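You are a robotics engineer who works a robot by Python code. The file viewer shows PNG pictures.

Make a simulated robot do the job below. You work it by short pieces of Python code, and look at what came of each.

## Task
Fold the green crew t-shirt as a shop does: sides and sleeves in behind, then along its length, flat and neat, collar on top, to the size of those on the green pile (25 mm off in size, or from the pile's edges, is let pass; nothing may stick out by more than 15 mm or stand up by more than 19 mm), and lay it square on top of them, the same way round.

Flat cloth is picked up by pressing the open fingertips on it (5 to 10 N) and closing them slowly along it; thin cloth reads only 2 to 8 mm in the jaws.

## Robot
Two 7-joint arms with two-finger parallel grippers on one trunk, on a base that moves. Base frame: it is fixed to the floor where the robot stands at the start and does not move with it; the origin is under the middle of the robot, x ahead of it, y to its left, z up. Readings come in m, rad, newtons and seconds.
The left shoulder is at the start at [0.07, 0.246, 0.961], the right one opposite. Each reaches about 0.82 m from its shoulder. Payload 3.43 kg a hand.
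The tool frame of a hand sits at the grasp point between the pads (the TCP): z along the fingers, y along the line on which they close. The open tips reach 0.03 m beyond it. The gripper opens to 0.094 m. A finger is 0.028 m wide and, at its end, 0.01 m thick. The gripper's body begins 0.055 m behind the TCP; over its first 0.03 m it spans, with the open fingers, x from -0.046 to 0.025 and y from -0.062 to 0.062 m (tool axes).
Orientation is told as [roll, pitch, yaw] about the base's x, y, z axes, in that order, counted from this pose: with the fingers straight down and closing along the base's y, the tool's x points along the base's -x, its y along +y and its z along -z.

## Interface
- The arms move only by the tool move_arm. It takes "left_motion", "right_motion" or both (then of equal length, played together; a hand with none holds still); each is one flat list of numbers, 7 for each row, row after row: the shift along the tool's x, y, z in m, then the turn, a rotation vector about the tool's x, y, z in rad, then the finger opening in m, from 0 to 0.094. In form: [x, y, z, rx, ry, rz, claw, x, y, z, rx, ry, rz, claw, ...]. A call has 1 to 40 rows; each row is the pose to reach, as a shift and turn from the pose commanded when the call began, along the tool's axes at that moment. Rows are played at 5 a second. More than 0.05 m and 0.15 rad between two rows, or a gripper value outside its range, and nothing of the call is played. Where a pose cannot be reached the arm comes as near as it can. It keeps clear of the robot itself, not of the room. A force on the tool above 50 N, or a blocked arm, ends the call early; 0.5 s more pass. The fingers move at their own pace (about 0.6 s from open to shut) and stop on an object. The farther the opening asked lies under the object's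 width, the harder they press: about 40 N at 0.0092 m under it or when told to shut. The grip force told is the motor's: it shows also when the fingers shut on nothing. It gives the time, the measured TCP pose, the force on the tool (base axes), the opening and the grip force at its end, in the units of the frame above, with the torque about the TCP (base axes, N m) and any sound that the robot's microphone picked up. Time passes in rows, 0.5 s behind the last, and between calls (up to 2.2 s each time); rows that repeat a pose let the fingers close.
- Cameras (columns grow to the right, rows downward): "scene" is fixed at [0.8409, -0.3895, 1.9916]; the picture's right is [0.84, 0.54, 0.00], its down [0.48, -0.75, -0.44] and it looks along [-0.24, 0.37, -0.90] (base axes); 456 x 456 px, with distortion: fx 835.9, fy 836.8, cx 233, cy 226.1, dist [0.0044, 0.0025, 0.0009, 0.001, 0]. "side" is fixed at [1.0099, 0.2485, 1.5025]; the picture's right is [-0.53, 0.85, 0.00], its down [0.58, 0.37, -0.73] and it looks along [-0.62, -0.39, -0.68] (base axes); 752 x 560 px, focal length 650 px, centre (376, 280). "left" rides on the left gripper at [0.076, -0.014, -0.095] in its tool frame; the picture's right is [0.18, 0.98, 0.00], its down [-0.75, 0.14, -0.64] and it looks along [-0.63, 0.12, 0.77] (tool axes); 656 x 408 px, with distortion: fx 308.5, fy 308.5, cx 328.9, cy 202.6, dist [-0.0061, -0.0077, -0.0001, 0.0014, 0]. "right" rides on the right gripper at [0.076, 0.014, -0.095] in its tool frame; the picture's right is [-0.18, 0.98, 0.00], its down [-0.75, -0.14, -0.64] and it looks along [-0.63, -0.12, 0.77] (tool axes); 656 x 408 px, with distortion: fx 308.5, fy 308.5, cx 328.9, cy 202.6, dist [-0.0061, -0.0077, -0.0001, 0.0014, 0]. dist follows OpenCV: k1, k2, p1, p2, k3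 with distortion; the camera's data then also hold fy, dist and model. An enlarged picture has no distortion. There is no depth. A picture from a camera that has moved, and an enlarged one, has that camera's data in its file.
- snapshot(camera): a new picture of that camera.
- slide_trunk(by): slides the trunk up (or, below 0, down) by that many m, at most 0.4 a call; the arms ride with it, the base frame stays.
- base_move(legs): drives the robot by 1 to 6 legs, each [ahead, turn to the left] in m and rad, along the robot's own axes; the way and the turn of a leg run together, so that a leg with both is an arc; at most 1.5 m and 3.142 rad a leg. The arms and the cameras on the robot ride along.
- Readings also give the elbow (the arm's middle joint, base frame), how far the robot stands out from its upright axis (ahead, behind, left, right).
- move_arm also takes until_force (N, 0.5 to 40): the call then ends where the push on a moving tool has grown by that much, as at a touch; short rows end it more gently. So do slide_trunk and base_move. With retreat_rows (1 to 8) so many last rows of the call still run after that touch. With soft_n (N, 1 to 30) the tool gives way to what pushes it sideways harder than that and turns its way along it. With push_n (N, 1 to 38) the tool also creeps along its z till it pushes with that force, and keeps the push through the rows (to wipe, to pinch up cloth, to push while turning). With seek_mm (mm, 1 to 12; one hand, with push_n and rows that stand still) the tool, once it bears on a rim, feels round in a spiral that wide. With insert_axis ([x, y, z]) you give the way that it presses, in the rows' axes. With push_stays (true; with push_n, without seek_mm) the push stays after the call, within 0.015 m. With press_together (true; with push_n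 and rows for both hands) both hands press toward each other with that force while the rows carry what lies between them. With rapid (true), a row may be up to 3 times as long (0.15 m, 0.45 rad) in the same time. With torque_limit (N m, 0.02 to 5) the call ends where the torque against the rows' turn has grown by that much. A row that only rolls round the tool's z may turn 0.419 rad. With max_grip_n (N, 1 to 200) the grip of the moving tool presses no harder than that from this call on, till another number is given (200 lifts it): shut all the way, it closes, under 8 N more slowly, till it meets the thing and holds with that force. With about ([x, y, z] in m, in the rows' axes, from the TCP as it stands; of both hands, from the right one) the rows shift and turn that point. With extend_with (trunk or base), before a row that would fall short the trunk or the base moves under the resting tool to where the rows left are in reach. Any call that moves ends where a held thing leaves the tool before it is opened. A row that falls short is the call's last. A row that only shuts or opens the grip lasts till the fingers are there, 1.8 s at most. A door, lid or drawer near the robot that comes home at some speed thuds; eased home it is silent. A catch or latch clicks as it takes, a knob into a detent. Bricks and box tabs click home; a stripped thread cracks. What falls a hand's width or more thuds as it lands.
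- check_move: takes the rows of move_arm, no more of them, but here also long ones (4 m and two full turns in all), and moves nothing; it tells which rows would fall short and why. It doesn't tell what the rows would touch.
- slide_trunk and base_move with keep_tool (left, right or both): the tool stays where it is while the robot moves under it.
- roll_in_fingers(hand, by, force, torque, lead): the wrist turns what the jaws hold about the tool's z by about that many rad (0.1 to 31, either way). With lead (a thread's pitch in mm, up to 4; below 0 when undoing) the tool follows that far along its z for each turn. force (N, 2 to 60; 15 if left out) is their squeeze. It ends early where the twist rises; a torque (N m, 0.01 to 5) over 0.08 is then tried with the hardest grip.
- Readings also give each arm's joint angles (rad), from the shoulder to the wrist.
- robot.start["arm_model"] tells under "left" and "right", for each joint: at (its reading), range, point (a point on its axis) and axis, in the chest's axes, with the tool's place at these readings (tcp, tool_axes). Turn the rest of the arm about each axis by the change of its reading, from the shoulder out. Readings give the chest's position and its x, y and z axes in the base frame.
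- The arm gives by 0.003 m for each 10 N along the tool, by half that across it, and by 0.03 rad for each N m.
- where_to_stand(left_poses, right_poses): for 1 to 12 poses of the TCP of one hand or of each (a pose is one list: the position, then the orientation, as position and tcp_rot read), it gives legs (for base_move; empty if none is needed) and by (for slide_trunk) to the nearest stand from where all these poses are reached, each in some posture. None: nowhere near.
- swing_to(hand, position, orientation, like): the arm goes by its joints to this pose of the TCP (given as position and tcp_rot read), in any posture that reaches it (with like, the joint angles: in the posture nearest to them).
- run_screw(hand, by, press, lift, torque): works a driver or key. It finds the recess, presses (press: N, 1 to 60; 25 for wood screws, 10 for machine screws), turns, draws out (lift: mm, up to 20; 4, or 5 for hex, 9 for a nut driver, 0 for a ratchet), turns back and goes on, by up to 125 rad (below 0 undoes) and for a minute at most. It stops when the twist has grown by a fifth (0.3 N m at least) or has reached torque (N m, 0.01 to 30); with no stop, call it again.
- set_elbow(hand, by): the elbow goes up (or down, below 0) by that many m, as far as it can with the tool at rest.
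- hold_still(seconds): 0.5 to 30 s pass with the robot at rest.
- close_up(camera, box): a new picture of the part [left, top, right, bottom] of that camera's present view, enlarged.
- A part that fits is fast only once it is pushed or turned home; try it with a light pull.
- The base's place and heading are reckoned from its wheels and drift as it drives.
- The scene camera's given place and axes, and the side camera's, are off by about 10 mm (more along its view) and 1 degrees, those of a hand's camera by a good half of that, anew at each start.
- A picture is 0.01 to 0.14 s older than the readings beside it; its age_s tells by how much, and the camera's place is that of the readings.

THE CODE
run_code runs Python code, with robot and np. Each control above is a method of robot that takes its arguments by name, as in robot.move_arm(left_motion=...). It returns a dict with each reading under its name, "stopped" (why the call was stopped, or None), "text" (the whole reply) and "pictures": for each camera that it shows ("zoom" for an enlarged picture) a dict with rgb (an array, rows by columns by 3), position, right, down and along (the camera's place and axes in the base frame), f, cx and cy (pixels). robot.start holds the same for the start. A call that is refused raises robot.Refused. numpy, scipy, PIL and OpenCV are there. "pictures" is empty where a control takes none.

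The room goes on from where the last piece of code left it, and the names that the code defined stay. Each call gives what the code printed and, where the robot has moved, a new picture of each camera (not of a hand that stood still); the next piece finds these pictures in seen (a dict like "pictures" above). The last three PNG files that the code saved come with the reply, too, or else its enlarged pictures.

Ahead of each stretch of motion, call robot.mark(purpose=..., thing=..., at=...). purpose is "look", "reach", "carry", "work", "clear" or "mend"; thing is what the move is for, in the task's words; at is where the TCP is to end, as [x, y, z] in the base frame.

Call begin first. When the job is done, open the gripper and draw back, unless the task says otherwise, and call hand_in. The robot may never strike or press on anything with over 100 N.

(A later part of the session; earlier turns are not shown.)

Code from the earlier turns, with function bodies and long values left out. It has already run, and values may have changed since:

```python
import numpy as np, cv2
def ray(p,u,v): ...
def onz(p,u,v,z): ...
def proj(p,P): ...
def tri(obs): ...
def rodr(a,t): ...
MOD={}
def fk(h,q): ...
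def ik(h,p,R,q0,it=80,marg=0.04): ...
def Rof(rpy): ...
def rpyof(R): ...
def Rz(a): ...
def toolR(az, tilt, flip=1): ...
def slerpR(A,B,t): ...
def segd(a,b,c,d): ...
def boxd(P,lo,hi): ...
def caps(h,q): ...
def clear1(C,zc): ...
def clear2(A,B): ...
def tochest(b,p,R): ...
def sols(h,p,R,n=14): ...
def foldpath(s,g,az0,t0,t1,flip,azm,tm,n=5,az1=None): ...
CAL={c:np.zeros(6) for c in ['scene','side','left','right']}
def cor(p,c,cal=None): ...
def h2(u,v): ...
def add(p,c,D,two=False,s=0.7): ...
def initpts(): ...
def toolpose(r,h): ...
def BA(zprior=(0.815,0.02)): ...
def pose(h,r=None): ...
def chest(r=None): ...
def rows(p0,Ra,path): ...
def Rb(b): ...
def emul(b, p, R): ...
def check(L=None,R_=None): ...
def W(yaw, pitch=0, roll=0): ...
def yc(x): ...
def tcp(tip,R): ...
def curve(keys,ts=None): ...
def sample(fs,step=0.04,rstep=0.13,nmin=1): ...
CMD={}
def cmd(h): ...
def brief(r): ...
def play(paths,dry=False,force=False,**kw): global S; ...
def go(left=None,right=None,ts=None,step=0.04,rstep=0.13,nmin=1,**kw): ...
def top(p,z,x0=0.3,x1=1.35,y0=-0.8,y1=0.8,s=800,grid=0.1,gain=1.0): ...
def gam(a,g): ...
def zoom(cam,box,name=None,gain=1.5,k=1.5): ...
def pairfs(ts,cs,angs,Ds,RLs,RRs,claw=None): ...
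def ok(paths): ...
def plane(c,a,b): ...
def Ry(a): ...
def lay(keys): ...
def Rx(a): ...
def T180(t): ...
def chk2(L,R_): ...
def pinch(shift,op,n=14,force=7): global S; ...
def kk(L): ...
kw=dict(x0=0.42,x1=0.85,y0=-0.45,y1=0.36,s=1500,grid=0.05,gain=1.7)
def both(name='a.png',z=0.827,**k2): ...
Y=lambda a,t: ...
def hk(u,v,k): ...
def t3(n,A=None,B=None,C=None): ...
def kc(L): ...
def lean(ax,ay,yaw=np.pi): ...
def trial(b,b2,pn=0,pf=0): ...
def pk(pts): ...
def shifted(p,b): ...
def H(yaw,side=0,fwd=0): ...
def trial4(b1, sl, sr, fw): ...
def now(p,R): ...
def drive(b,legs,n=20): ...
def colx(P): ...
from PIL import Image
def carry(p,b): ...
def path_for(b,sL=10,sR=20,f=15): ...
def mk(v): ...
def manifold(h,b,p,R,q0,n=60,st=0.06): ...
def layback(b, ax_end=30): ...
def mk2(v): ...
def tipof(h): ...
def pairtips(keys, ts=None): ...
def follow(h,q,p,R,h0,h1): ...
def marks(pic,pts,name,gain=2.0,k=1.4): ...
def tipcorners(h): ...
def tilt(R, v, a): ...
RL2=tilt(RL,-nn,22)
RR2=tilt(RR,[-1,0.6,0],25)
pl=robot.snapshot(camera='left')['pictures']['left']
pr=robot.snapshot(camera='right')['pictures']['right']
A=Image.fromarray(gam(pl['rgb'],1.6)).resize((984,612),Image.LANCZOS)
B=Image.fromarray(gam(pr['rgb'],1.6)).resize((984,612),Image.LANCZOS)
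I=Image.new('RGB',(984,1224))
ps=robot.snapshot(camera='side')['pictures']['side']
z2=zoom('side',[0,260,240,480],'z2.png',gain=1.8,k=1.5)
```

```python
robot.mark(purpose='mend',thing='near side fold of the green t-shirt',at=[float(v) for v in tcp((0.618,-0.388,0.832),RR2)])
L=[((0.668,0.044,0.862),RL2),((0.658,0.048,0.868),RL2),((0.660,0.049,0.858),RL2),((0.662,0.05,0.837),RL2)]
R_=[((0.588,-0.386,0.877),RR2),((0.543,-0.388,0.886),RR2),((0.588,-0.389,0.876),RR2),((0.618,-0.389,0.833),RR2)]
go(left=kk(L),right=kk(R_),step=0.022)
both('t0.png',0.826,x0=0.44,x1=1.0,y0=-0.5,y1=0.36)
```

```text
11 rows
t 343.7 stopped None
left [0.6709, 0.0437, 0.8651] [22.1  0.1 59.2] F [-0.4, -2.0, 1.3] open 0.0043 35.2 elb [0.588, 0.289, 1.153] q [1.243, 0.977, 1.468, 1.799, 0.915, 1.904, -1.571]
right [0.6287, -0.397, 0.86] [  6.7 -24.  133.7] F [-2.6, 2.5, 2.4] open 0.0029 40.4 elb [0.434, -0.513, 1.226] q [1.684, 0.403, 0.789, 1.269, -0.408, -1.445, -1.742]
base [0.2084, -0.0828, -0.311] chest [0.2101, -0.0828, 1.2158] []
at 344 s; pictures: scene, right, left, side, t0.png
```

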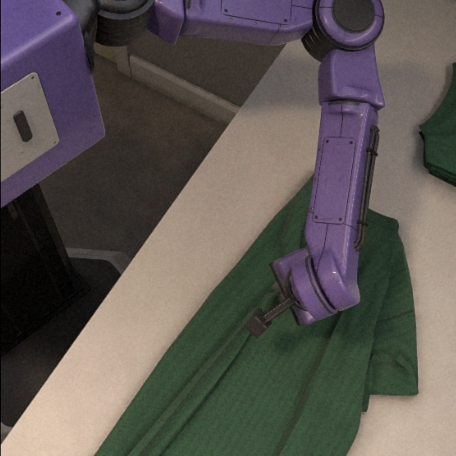

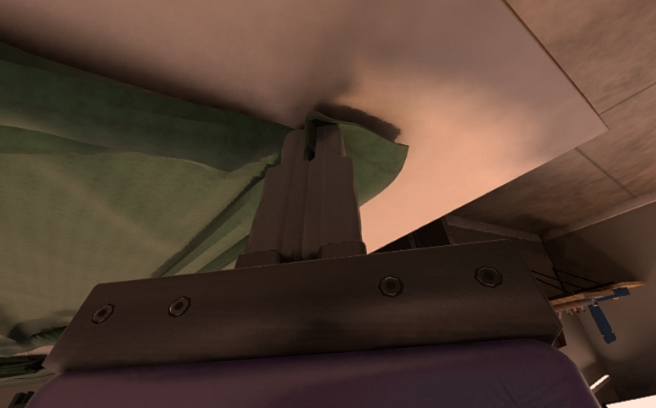

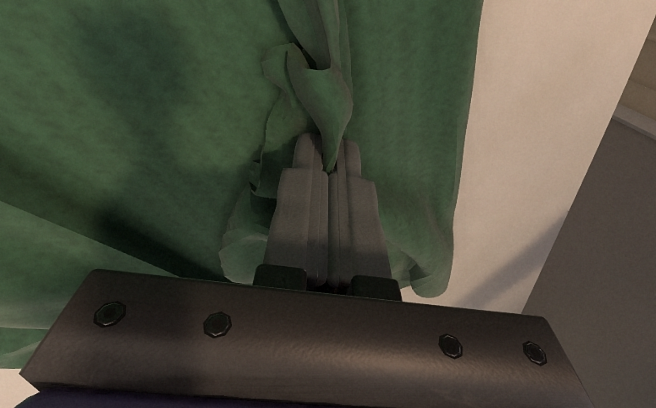

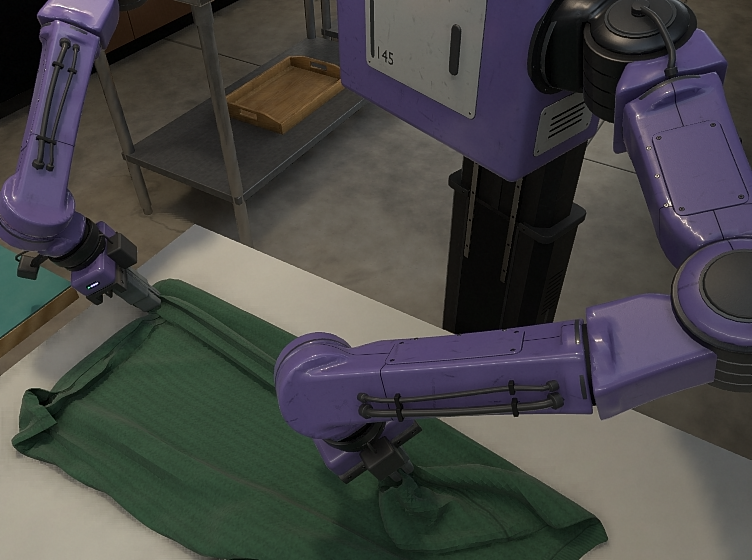

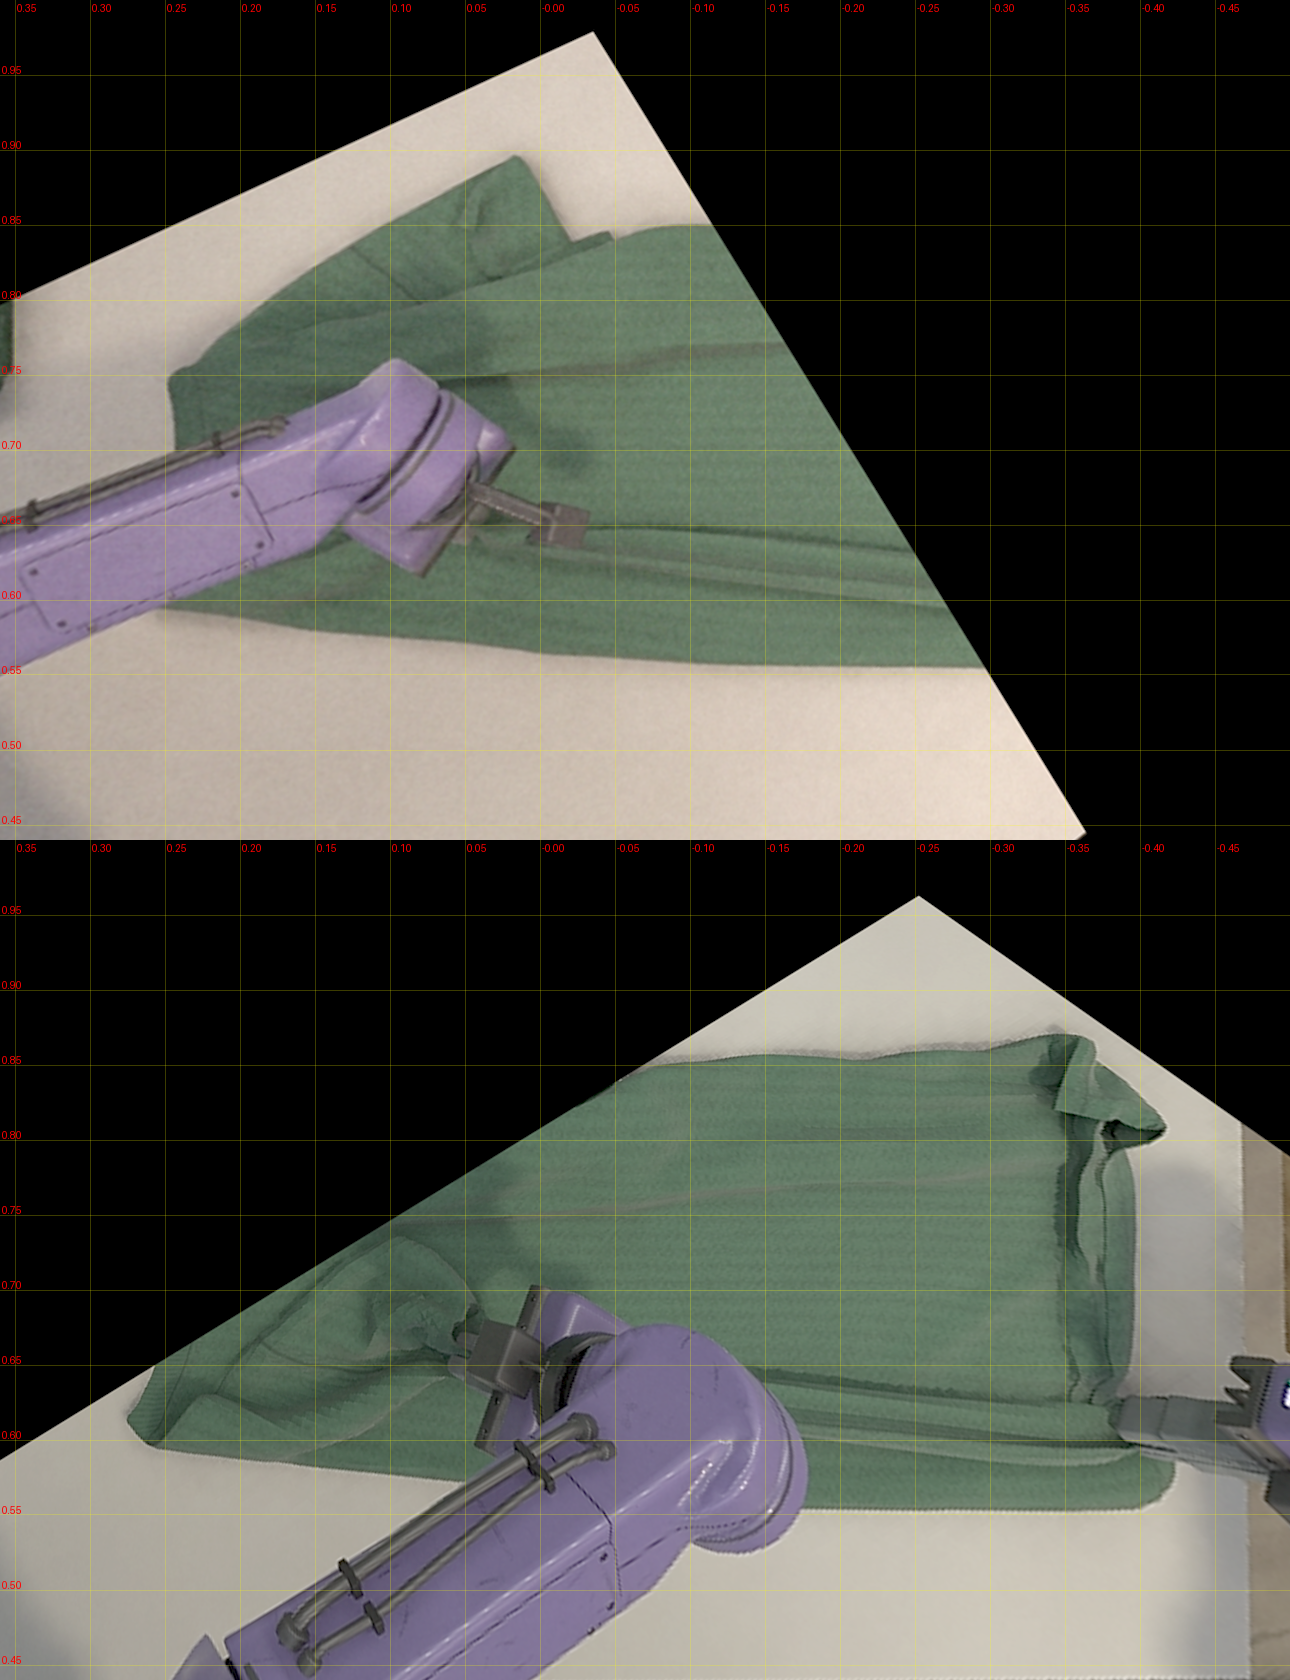

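```python
RLa=H(64,0,0);RRa=tilt(H(135),(-0.3,0.95,0),15)
robot.mark(purpose='clear',thing='near flap of the green t-shirt',at=[float(v) for v in tcp((0.662,0.05,0.86),RL2)])
go(left=kc([((0.662,0.05,0.838),RL2,0.022),((0.664,0.049,0.845),RL2,0.028),((0.668,0.047,0.872),RL2,0.03)]),
   right=kc([((0.618,-0.389,0.834),RR2,0.022),((0.621,-0.391,0.841),RR2,0.028),((0.632,-0.397,0.868),RR2,0.03)]),step=0.02,nmin=5)
robot.mark(purpose='reach',thing='shoulder pleat and far hem corner of the green t-shirt',at=[float(v) for v in tcp((0.625,0.185,0.90),RLa)])
go(left=kc([((0.66,0.09,0.905),RL2,0.035),((0.625,0.185,0.905),RLa,0.04)]),
   right=kc([((0.68,-0.405,0.905),RR2,0.04),((0.80,-0.385,0.925),RRa,0.05)]))
both('t0.png',0.826,x0=0.44,x1=1.0,y0=-0.5,y1=0.36)
```

```text
6 rows
t 345.5 stopped None
left [0.6765, 0.0412, 0.8994] [22.   0.1 59.2] F [-0.7, -1.0, 0.5] open 0.0287 0.1 elb [0.588, 0.292, 1.164] q [1.297, 0.997, 1.503, 1.833, 0.909, 2.004, -1.613]
right [0.6422, -0.4047, 0.8943] [  6.7 -24.  133.7] F [-2.0, 1.9, -0.4] open 0.0287 0.0 elb [0.432, -0.515, 1.239] q [1.735, 0.415, 0.82, 1.25, -0.361, -1.546, -1.707]
base [0.2084, -0.0828, -0.311] chest [0.2103, -0.0828, 1.2149] []
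6 rows
t 347.6 stopped None
left [0.624, 0.1849, 0.9338] [-0.1  0.2 63.6] F [-0.5, -0.4, 0.4] open 0.0383 0.1 elb [0.401, 0.417, 1.222] q [1.323, 1.819, 1.468, 2.375, 0.915, 1.531, -1.585]
right [0.7997, -0.3931, 0.953] [ -6.8 -13.2 135.7] F [-2.3, 0.6, 0.3] open 0.0484 0.1 elb [0.485, -0.396, 1.186] q [1.531, -0.03, 0.948, 0.276, -0.183, -1.775, -1.895]
base [0.2084, -0.0828, -0.311] chest [0.2106, -0.0829, 1.2149] []
at 348 s; pictures: scene, right, left, side, t0.png
```

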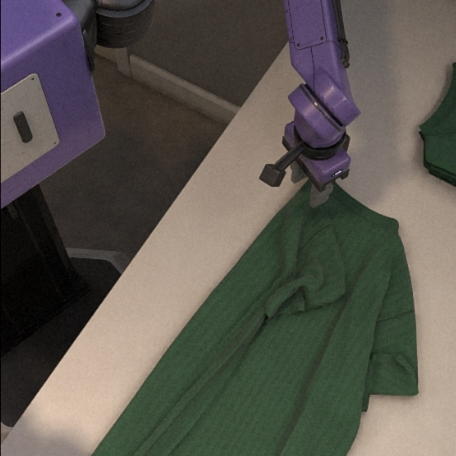

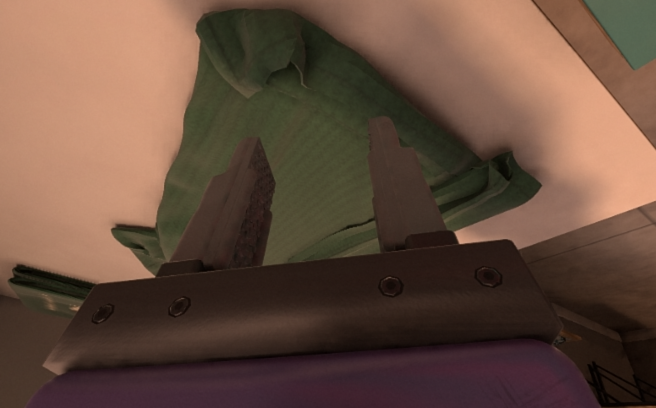

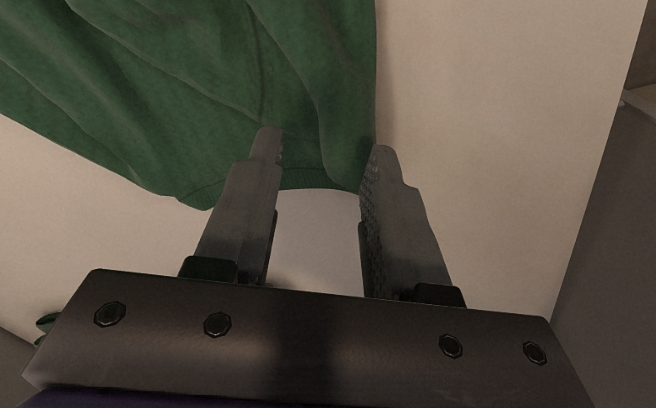

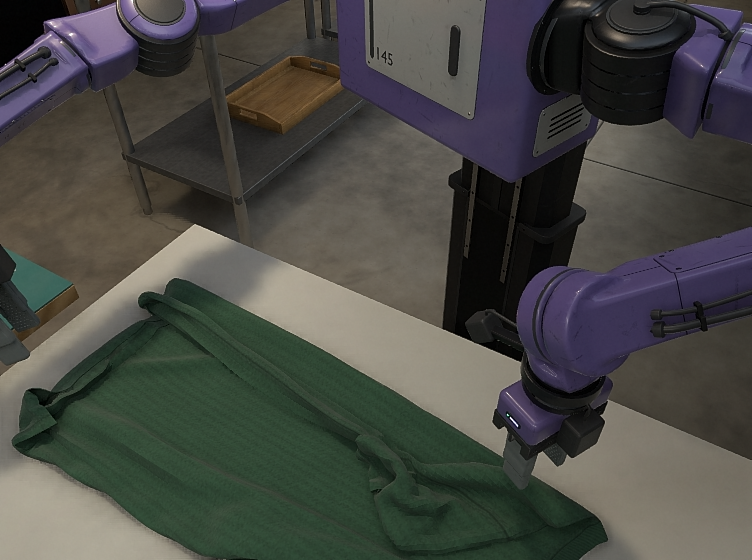

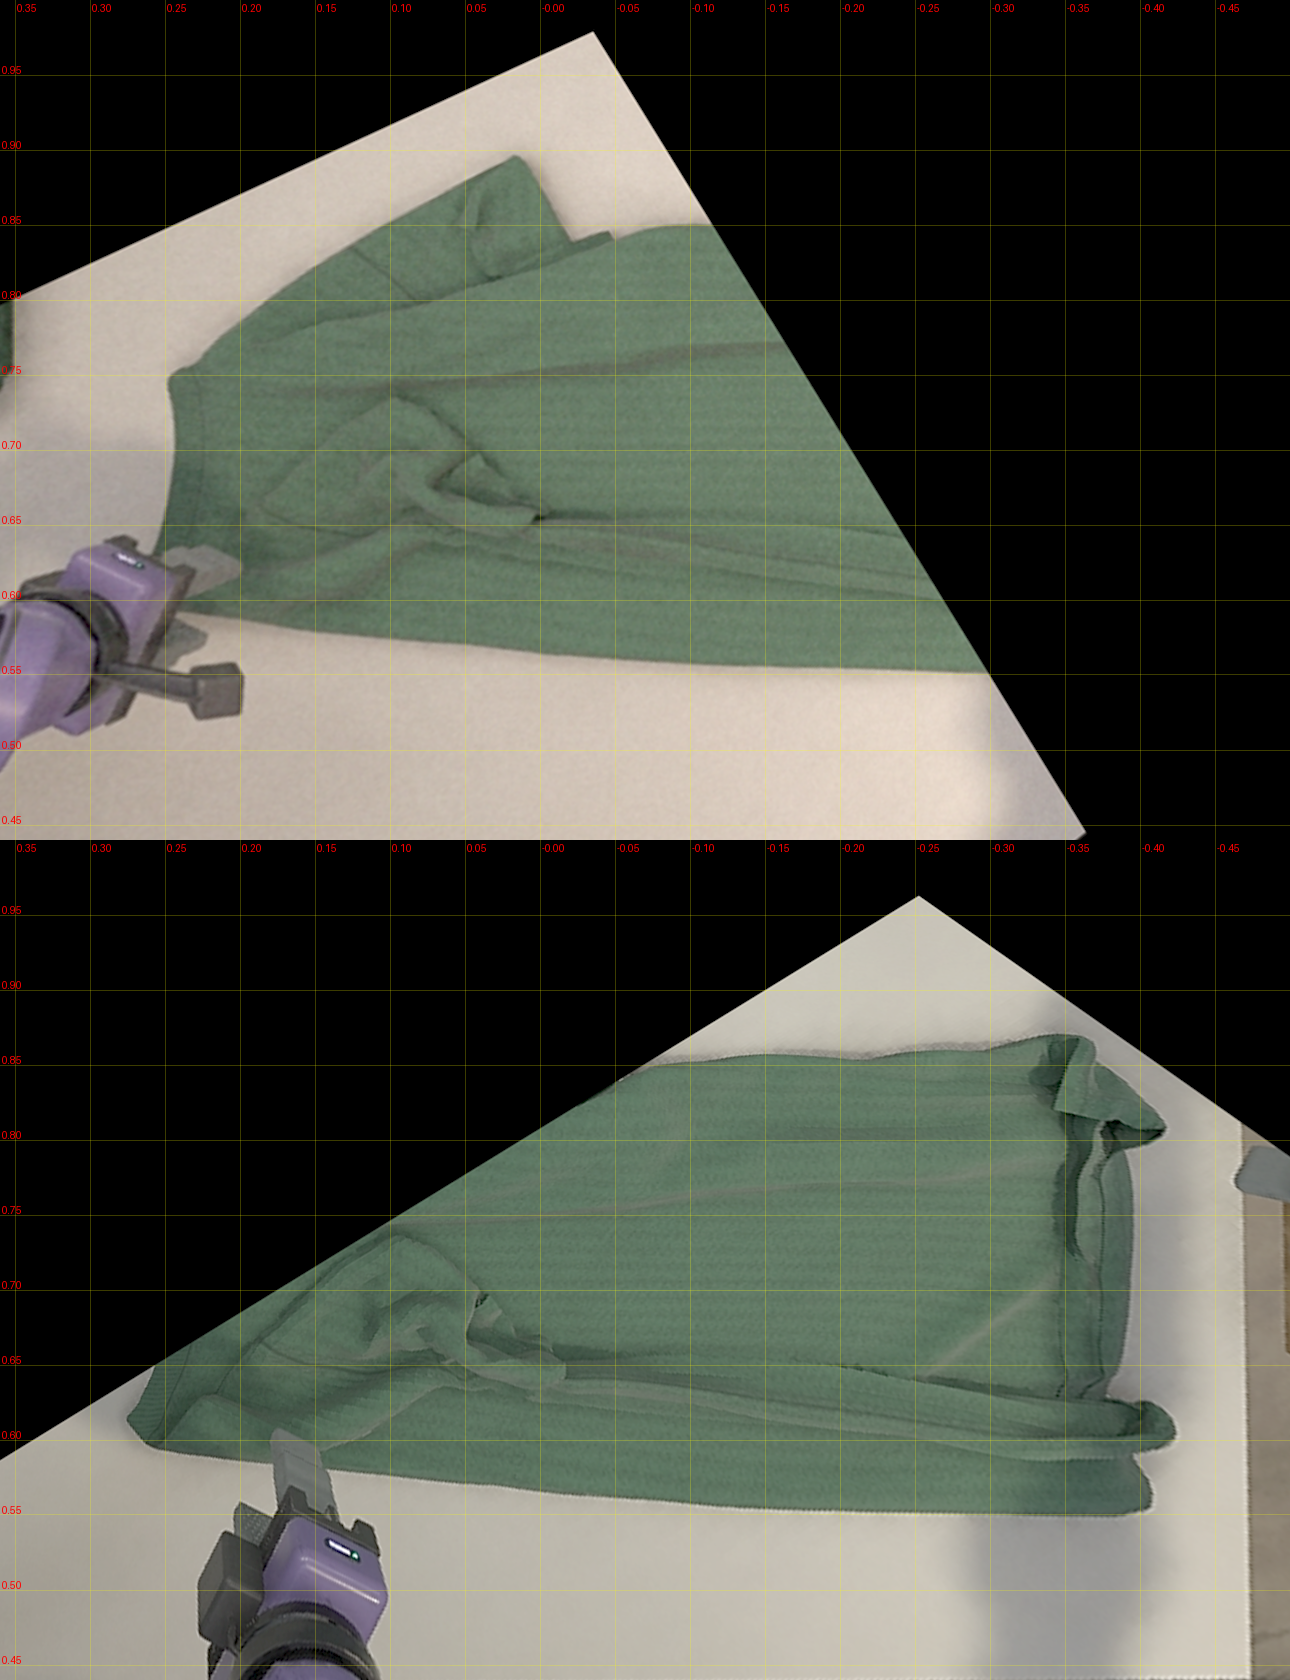

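```python
zl=zoom('left',[150,0,450,220],'z1.png',gain=2.2,k=1.7)
zs=zoom('side',[330,400,630,560],'z2.png',gain=2.0,k=1.7)
zr=zoom('right',[160,0,560,260],'z3.png',gain=2.2,k=1.8)
```

```text
at 348 s; pictures: z1.png, z2.png, z3.png
```

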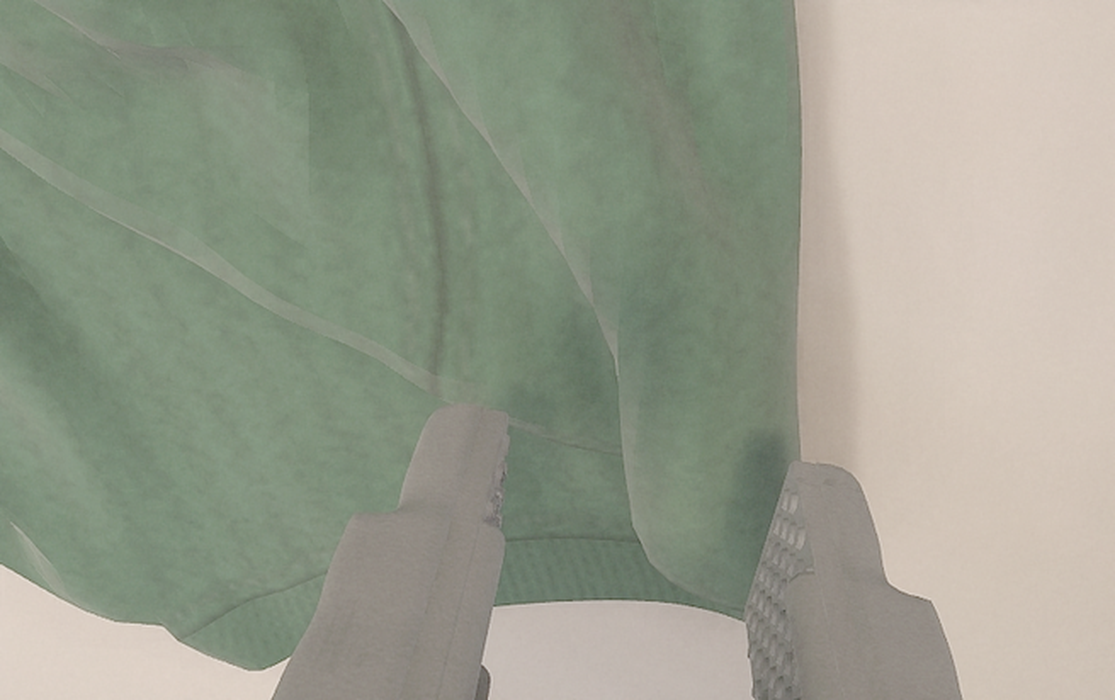

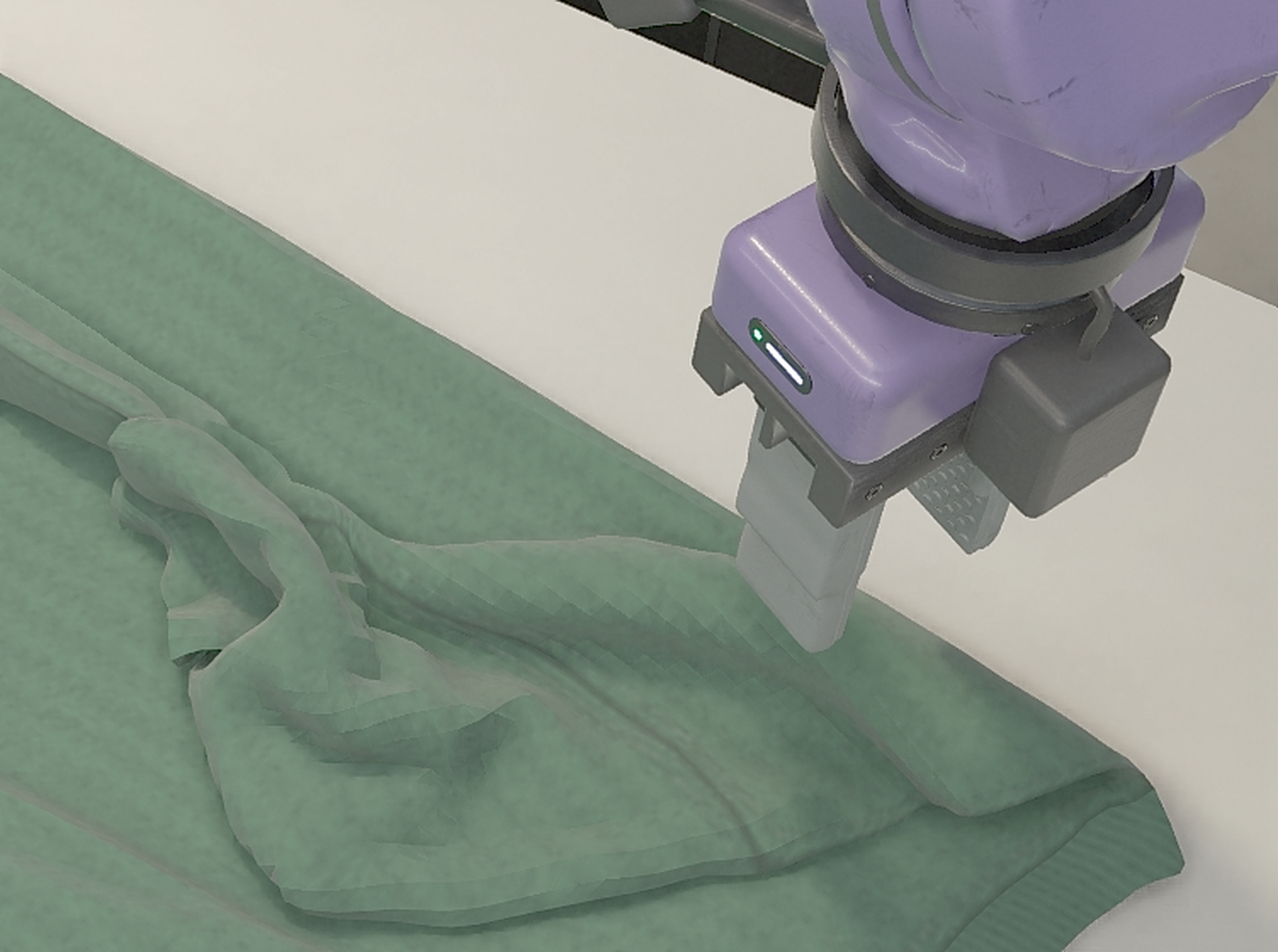

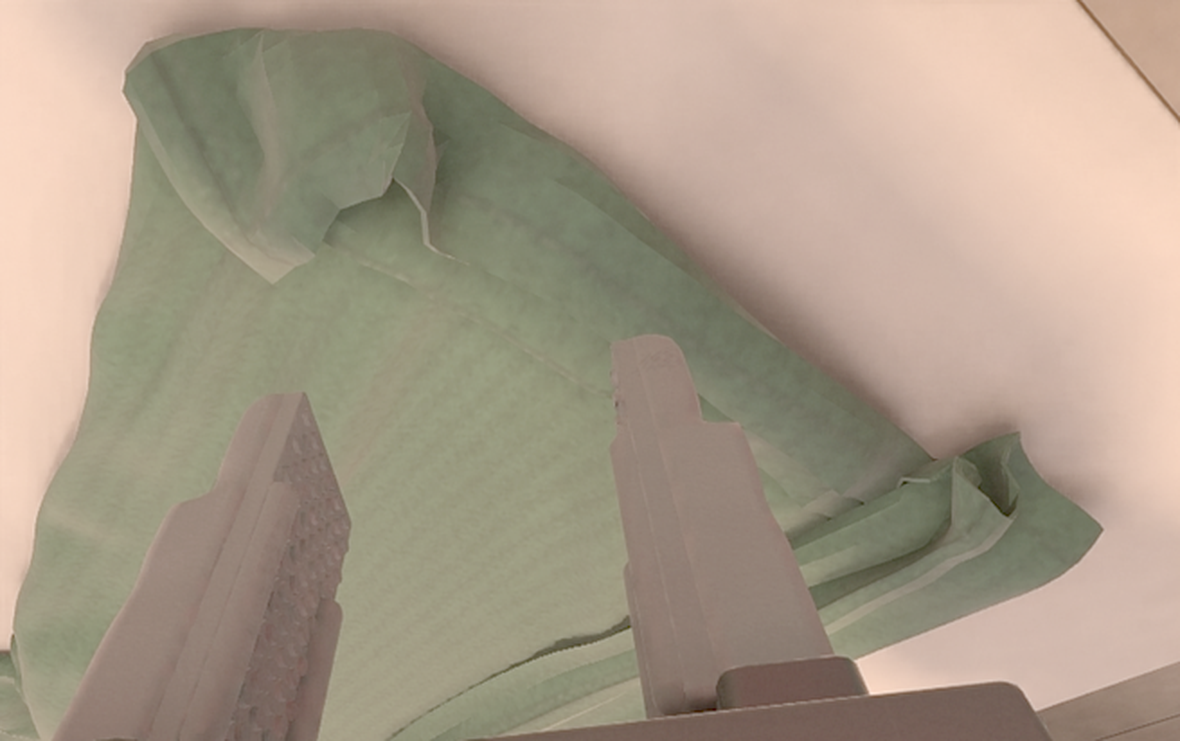

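```python
print(CAL.keys())
cl=cor(zl,'left') if 'left' in CAL else zl
cr=cor(zr,'right') if 'right' in CAL else zr
cs=cor(zs,'side')
print('crest corner',tri([(cl,*hk(652,560,1.7)),(cs,*hk(962,815,1.7))]))
print('P1',tri([(cl,*hk(432,385,1.7)),(cs,*hk(760,862,1.7))]))
for px in [(652,560),(622,400),(590,290),(520,180),(440,70),(800,400),(800,200)]:
    print(px,[np.round(onz(cl,*hk(*px,1.7),z)[:2],3) for z in (0.828,0.84)])
c2=cor(z2,'side')
print('far corner',tri([(cr,*hk(272,282,1.8)),(c2,*hk(217,622,1.5))]))
print('far corner fold',tri([(cr,*hk(125,80,1.8)),(c2,*hk(47,692,1.5))]))
print('arch',tri([(cr,*hk(415,60,1.8)),(c2,*hk(108,493,1.5))]))
print('arch2',tri([(cr,*hk(393,180,1.8)),(c2,*hk(150,550,1.5))]))
sc=cor(robot.close_up(camera='scene',box=[230,170,440,420])['pictures']['zoom'],'scene')
top(sc,0.826,x0=0.54,x1=0.93,y0=-0.1,y1=0.3,s=2600,grid=0.05,gain=2.0).save('t1.png')
```

```text
dict_keys(['scene', 'side', 'left', 'right'])
crest corner (array([0.63620954, 0.22724589, 0.84191123]), [0.0028, 0.0028])
P1 (array([0.66926909, 0.18456712, 0.82723489]), [0.0028, 0.0028])
(652, 560) [array([0.637, 0.239]), array([0.635, 0.231])]
(622, 400) [array([0.632, 0.197]), array([0.63 , 0.191])]
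(590, 290) [array([0.631, 0.172]), array([0.629, 0.168])]
(520, 180) [array([0.637, 0.148]), array([0.634, 0.146])]
(440, 70) [array([0.644, 0.127]), array([0.641, 0.126])]
(800, 400) [array([0.594, 0.207]), array([0.595, 0.201])]
(800, 200) [array([0.587, 0.167]), array([0.587, 0.163])]
far corner (array([ 0.8292557 , -0.32939486,  0.84003508]), [0.0046, 0.0046])
far corner fold (array([ 0.87379691, -0.35635865,  0.83791073]), [0.0057, 0.0057])
arch (array([ 0.82090874, -0.39905526,  0.84326703]), [0.0096, 0.0096])
arch2 (array([ 0.81926688, -0.37253929,  0.83830025]), [0.002, 0.002])
at 348 s; pictures: t1.png
```

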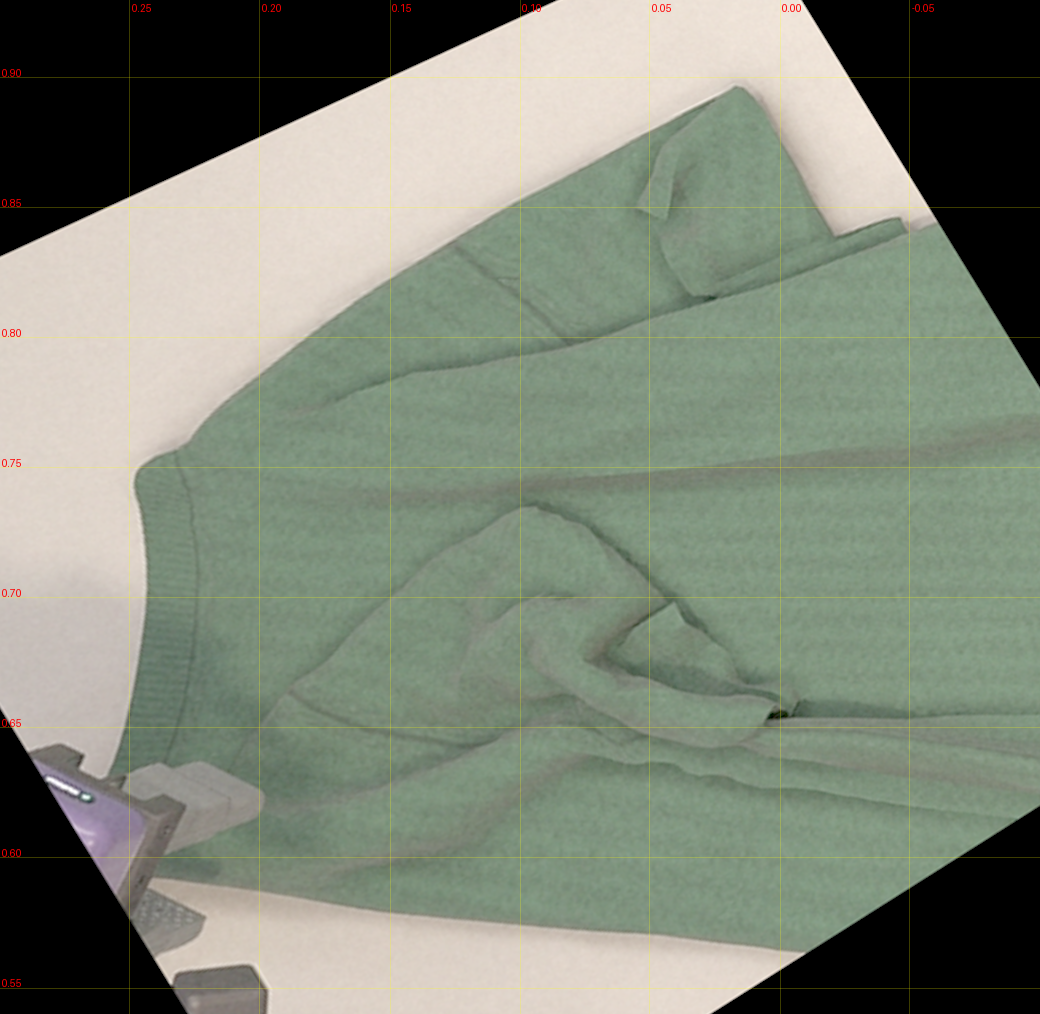

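```python
for h in('left','right'):print(h,np.round(MOD[h]['rng'],2).tolist())
Rg=H(80,0,-15)
for fw in (25,15,5,0):
    Re=H(76,0,fw)
    fs={'left':curve([(*cmd('left'),0.04)]+kc([((0.632,0.205,0.862),Rg,0.034),((0.626,0.208,0.837),Rg,0.034),((0.60,0.212,0.852),H(78,0,(fw-15)/2),0),((0.556,0.216,0.830),Re,0)]))}
    print(fw,ok(sample(fs)))
```

```text
left [[-1.15, 2.97], [-0.4, 2.57], [-2.57, 2.57], [0.03, 2.51], [-2.86, 2.86], [-2.86, 2.86], [-3.0, 3.0]]
right [[-1.15, 2.97], [-0.4, 2.57], [-2.57, 2.57], [0.03, 2.51], [-2.86, 2.86], [-2.86, 2.86], [-3.0, 3.0]]
25 (False, 'left hand would fall short: row 9, 10, 11 (row 9: joint 4 at its end (1 is at the shoulder); short by 0.006 m and 0.035 rad; the last pose is in reach with the trunk moved by -0.4 m; with extend_with the robot looks for a place from which the rows are in reach)')
15 (False, 'left hand would fall short: row 9 (row 9: joint 4 at its end (1 is at the shoulder); short by 0.017 m and 0.07 rad; the last pose is in reach with the trunk moved by -0.4 m; with extend_with the robot looks for a place from which the rows are in reach)')
5 (True, 'every row is in reach')
0 (True, 'every row is in reach')
at 348 s; pictures: scene, side
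```

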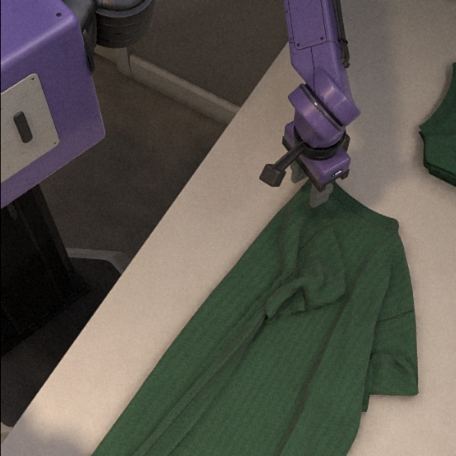

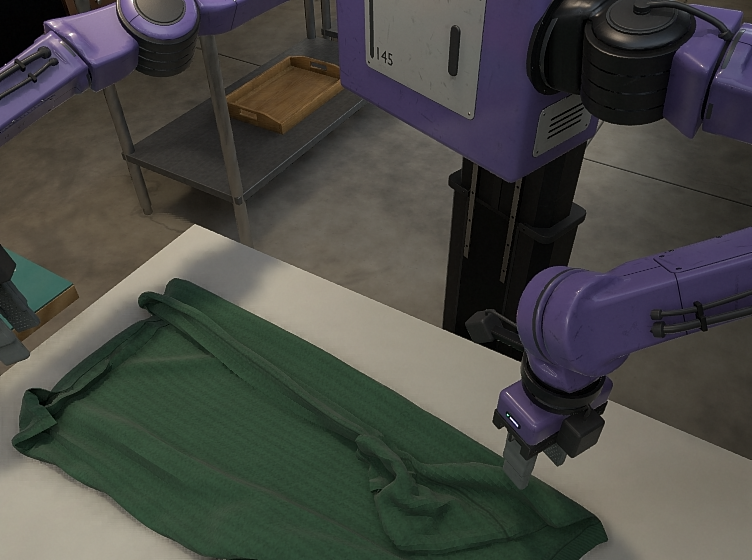

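```python
robot.mark(purpose='mend',thing='shoulder pleat of the green t-shirt',at=[float(v) for v in tcp((0.622,0.208,0.832),Rg)])
go(left=kc([((0.632,0.205,0.862),Rg,0.034),((0.626,0.208,0.837),Rg,0.034)]),step=0.02)
go(left=kc([((0.6225,0.208,0.8322),Rg,0.0)]),nmin=5)
zs=zoom('side',[430,420,630,560],'z2.png',gain=2.0,k=1.3)
```

```text
6 rows
t 349.5 stopped None
left [0.6332, 0.2081, 0.8649] [14.7  2.4 80.2] F [-0.4, -1.0, 0.3] open 0.0322 0.1 elb [0.456, 0.402, 1.204] q [1.274, 1.609, 1.351, 2.047, 1.065, 1.548, -1.463]
right [0.8002, -0.3925, 0.953] [ -6.8 -13.2 135.7] F [-1.4, 1.5, -0.4] open 0.0484 0.1 elb [0.486, -0.392, 1.183] q [1.52, -0.044, 0.949, 0.243, -0.178, -1.789, -1.899]
base [0.2084, -0.0828, -0.311] chest [0.2106, -0.0828, 1.2149] []
6 rows
t 355.9 stopped None
left [0.6302, 0.2079, 0.8607] [14.7  2.5 80.2] F [-1.0, -1.0, 1.4] open 0.0046 6.8 elb [0.456, 0.402, 1.203] q [1.269, 1.607, 1.34, 2.051, 1.063, 1.531, -1.454]
right [0.8001, -0.3926, 0.9531] [ -6.8 -13.2 135.7] F [-1.5, 1.3, -0.4] open 0.0484 0.1 elb [0.486, -0.392, 1.183] q [1.52, -0.044, 0.949, 0.241, -0.178, -1.791, -1.899]
base [0.2084, -0.0828, -0.311] chest [0.2104, -0.0828, 1.2149] []
at 356 s; pictures: scene, left, side, z2.png
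```

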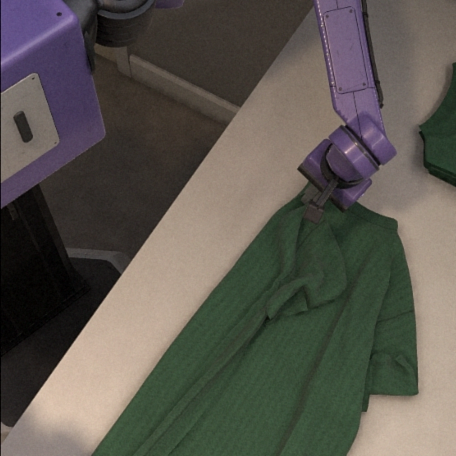

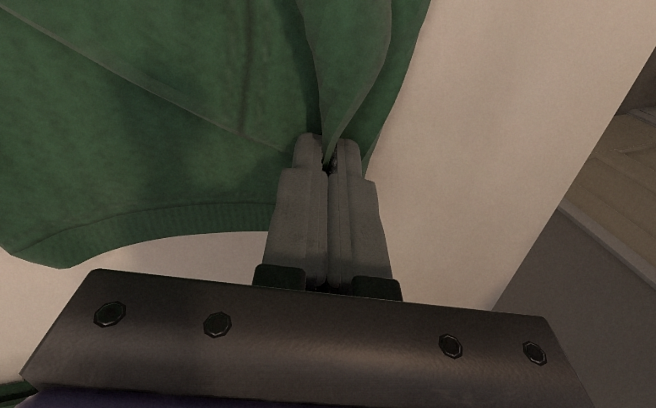

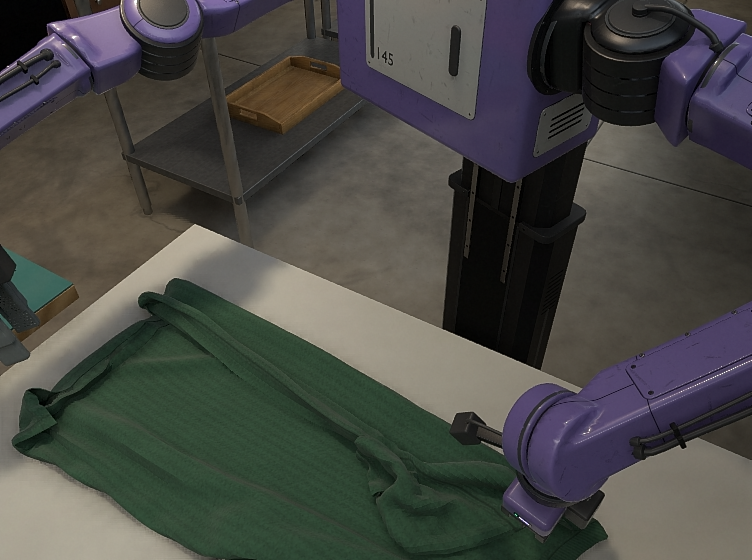

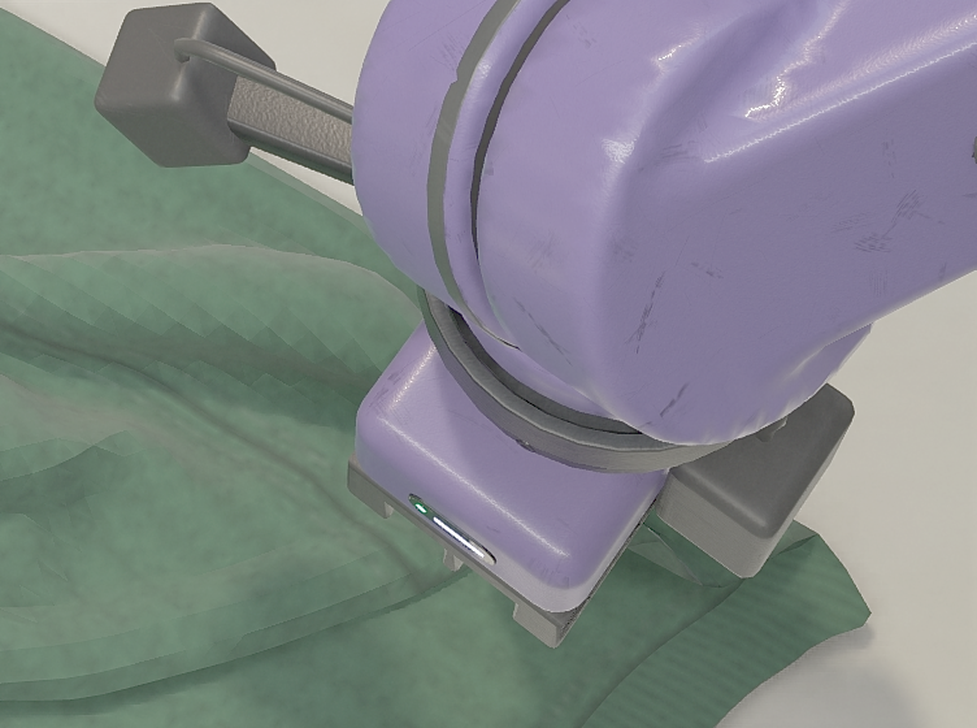

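```python
Re=H(76,0,5)
robot.mark(purpose='mend',thing='shoulder fold of the green t-shirt',at=[float(v) for v in tcp((0.556,0.214,0.830),Re)])
go(left=kc([((0.608,0.210,0.852),H(79,0,-9),0),((0.578,0.212,0.850),H(77,0,0),0),((0.556,0.214,0.831),Re,0)]),step=0.015)
both('t0.png',0.826,x0=0.44,x1=0.92,y0=-0.2,y1=0.36,s=1700)
```

```text
8 rows
t 358.1 stopped None
left [0.5533, 0.2136, 0.861] [-5.2 -1.1 76. ] F [0.4, -0.7, 2.1] open 0.0049 7.2 elb [0.351, 0.42, 1.242] q [1.169, 1.991, 1.197, 2.485, 0.644, 1.115, -1.136]
right [0.8001, -0.3927, 0.953] [ -6.8 -13.2 135.7] F [-1.5, 0.9, -0.2] open 0.0484 0.1 elb [0.486, -0.391, 1.183] q [1.52, -0.047, 0.939, 0.237, -0.168, -1.791, -1.901]
base [0.2084, -0.0828, -0.311] chest [0.2105, -0.083, 1.2153] []
at 358 s; pictures: scene, left, side, t0.png
```

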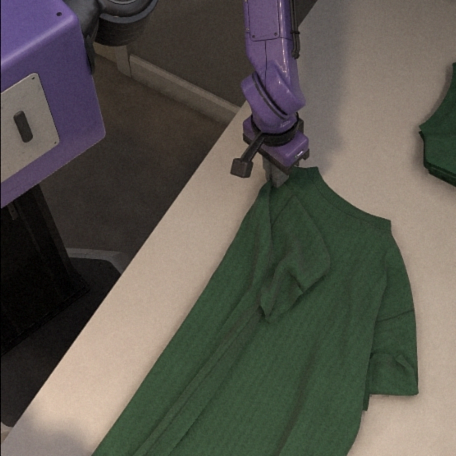

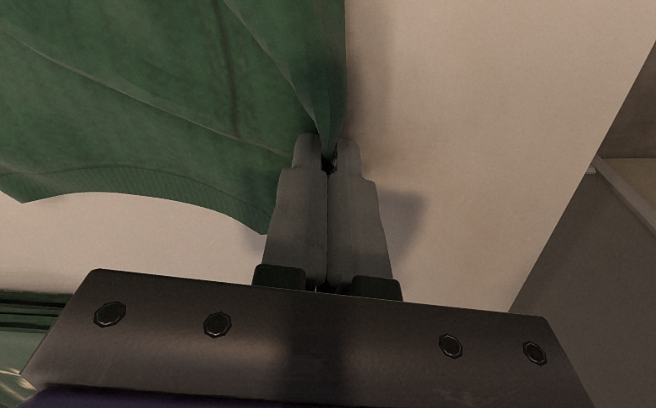

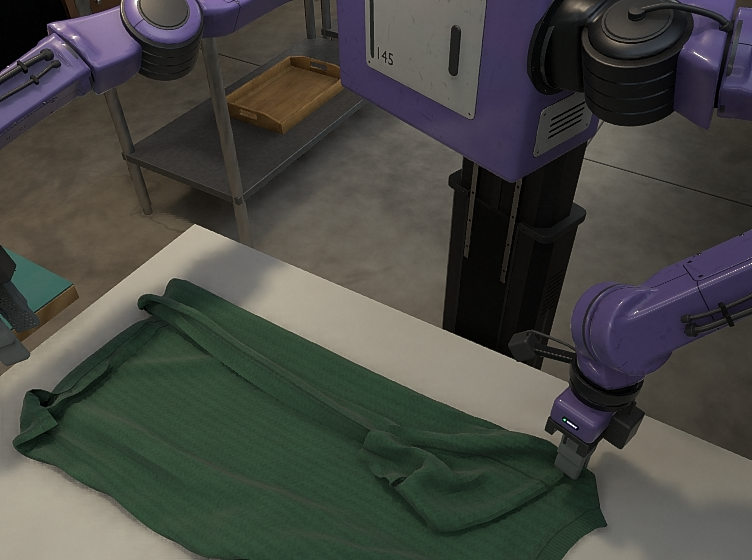

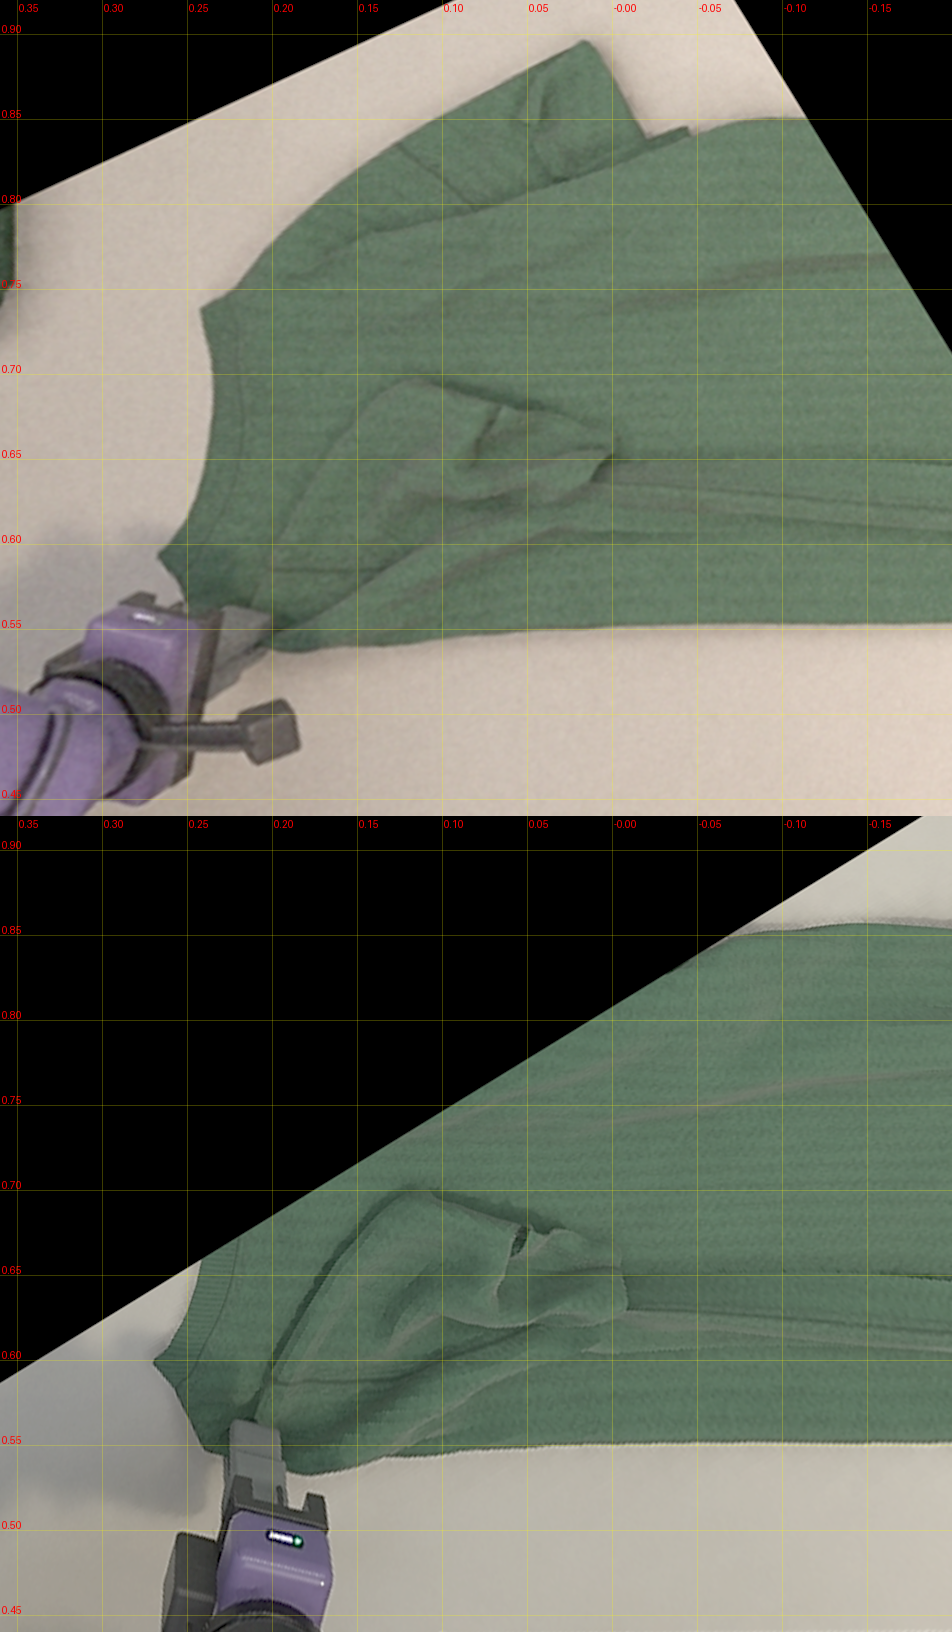

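```python
robot.mark(purpose='clear',thing='shoulder fold of the green t-shirt',at=[float(v) for v in tcp((0.56,0.19,0.90),H(72,0,-10))])
go(left=kc([((0.547,0.214,0.833),H(76,0,1),0.022),((0.533,0.214,0.837),H(76,0,-6),0.045),((0.522,0.214,0.846),H(76,0,-11),0.05),((0.522,0.212,0.87),H(75,0,-14),0.05),((0.56,0.19,0.90),H(72,0,-10),0.045)]),step=0.014)
robot.mark(purpose='reach',thing='far sleeve and far hem corner of the green t-shirt',at=[0.85,0.05,0.93])
S=robot.base_move(legs=[[0,0.23]]);CMD.clear();brief(S)
both('t0.png',0.826,x0=0.44,x1=1.0,y0=-0.5,y1=0.36)
```

```text
9 rows
t 360.4 stopped None
left [0.5642, 0.1904, 0.9287] [ 9.4  2.9 72.1] F [-1.1, -0.6, -0.4] open 0.0441 0.1 elb [0.382, 0.419, 1.236] q [1.203, 1.894, 1.517, 2.452, 0.988, 1.595, -1.491]
right [0.8, -0.3926, 0.9531] [ -6.8 -13.2 135.7] F [-1.3, 0.9, -0.3] open 0.0484 0.0 elb [0.486, -0.393, 1.183] q [1.518, -0.037, 1.0, 0.251, -0.227, -1.792, -1.89]
base [0.2084, -0.0828, -0.311] chest [0.2103, -0.0828, 1.2141] []
t 362.0 stopped None
left [0.4927, 0.2636, 0.9286] [ 9.4  3.1 85.3] F [-1.1, -1.8, -0.3] open 0.0441 0.1 elb [0.264, 0.445, 1.236] q [1.204, 1.894, 1.513, 2.452, 0.991, 1.593, -1.489]
right [0.8545, -0.2496, 0.9529] [ -6.8 -13.2 148.9] F [-1.5, 1.1, -0.7] open 0.0484 0.1 elb [0.549, -0.325, 1.185] q [1.527, -0.028, 0.976, 0.274, -0.209, -1.778, -1.89]
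base [0.2108, -0.0841, -0.08] chest [0.2101, -0.0824, 1.2145] []
at 362 s; pictures: scene, right, left, side, t0.png
```

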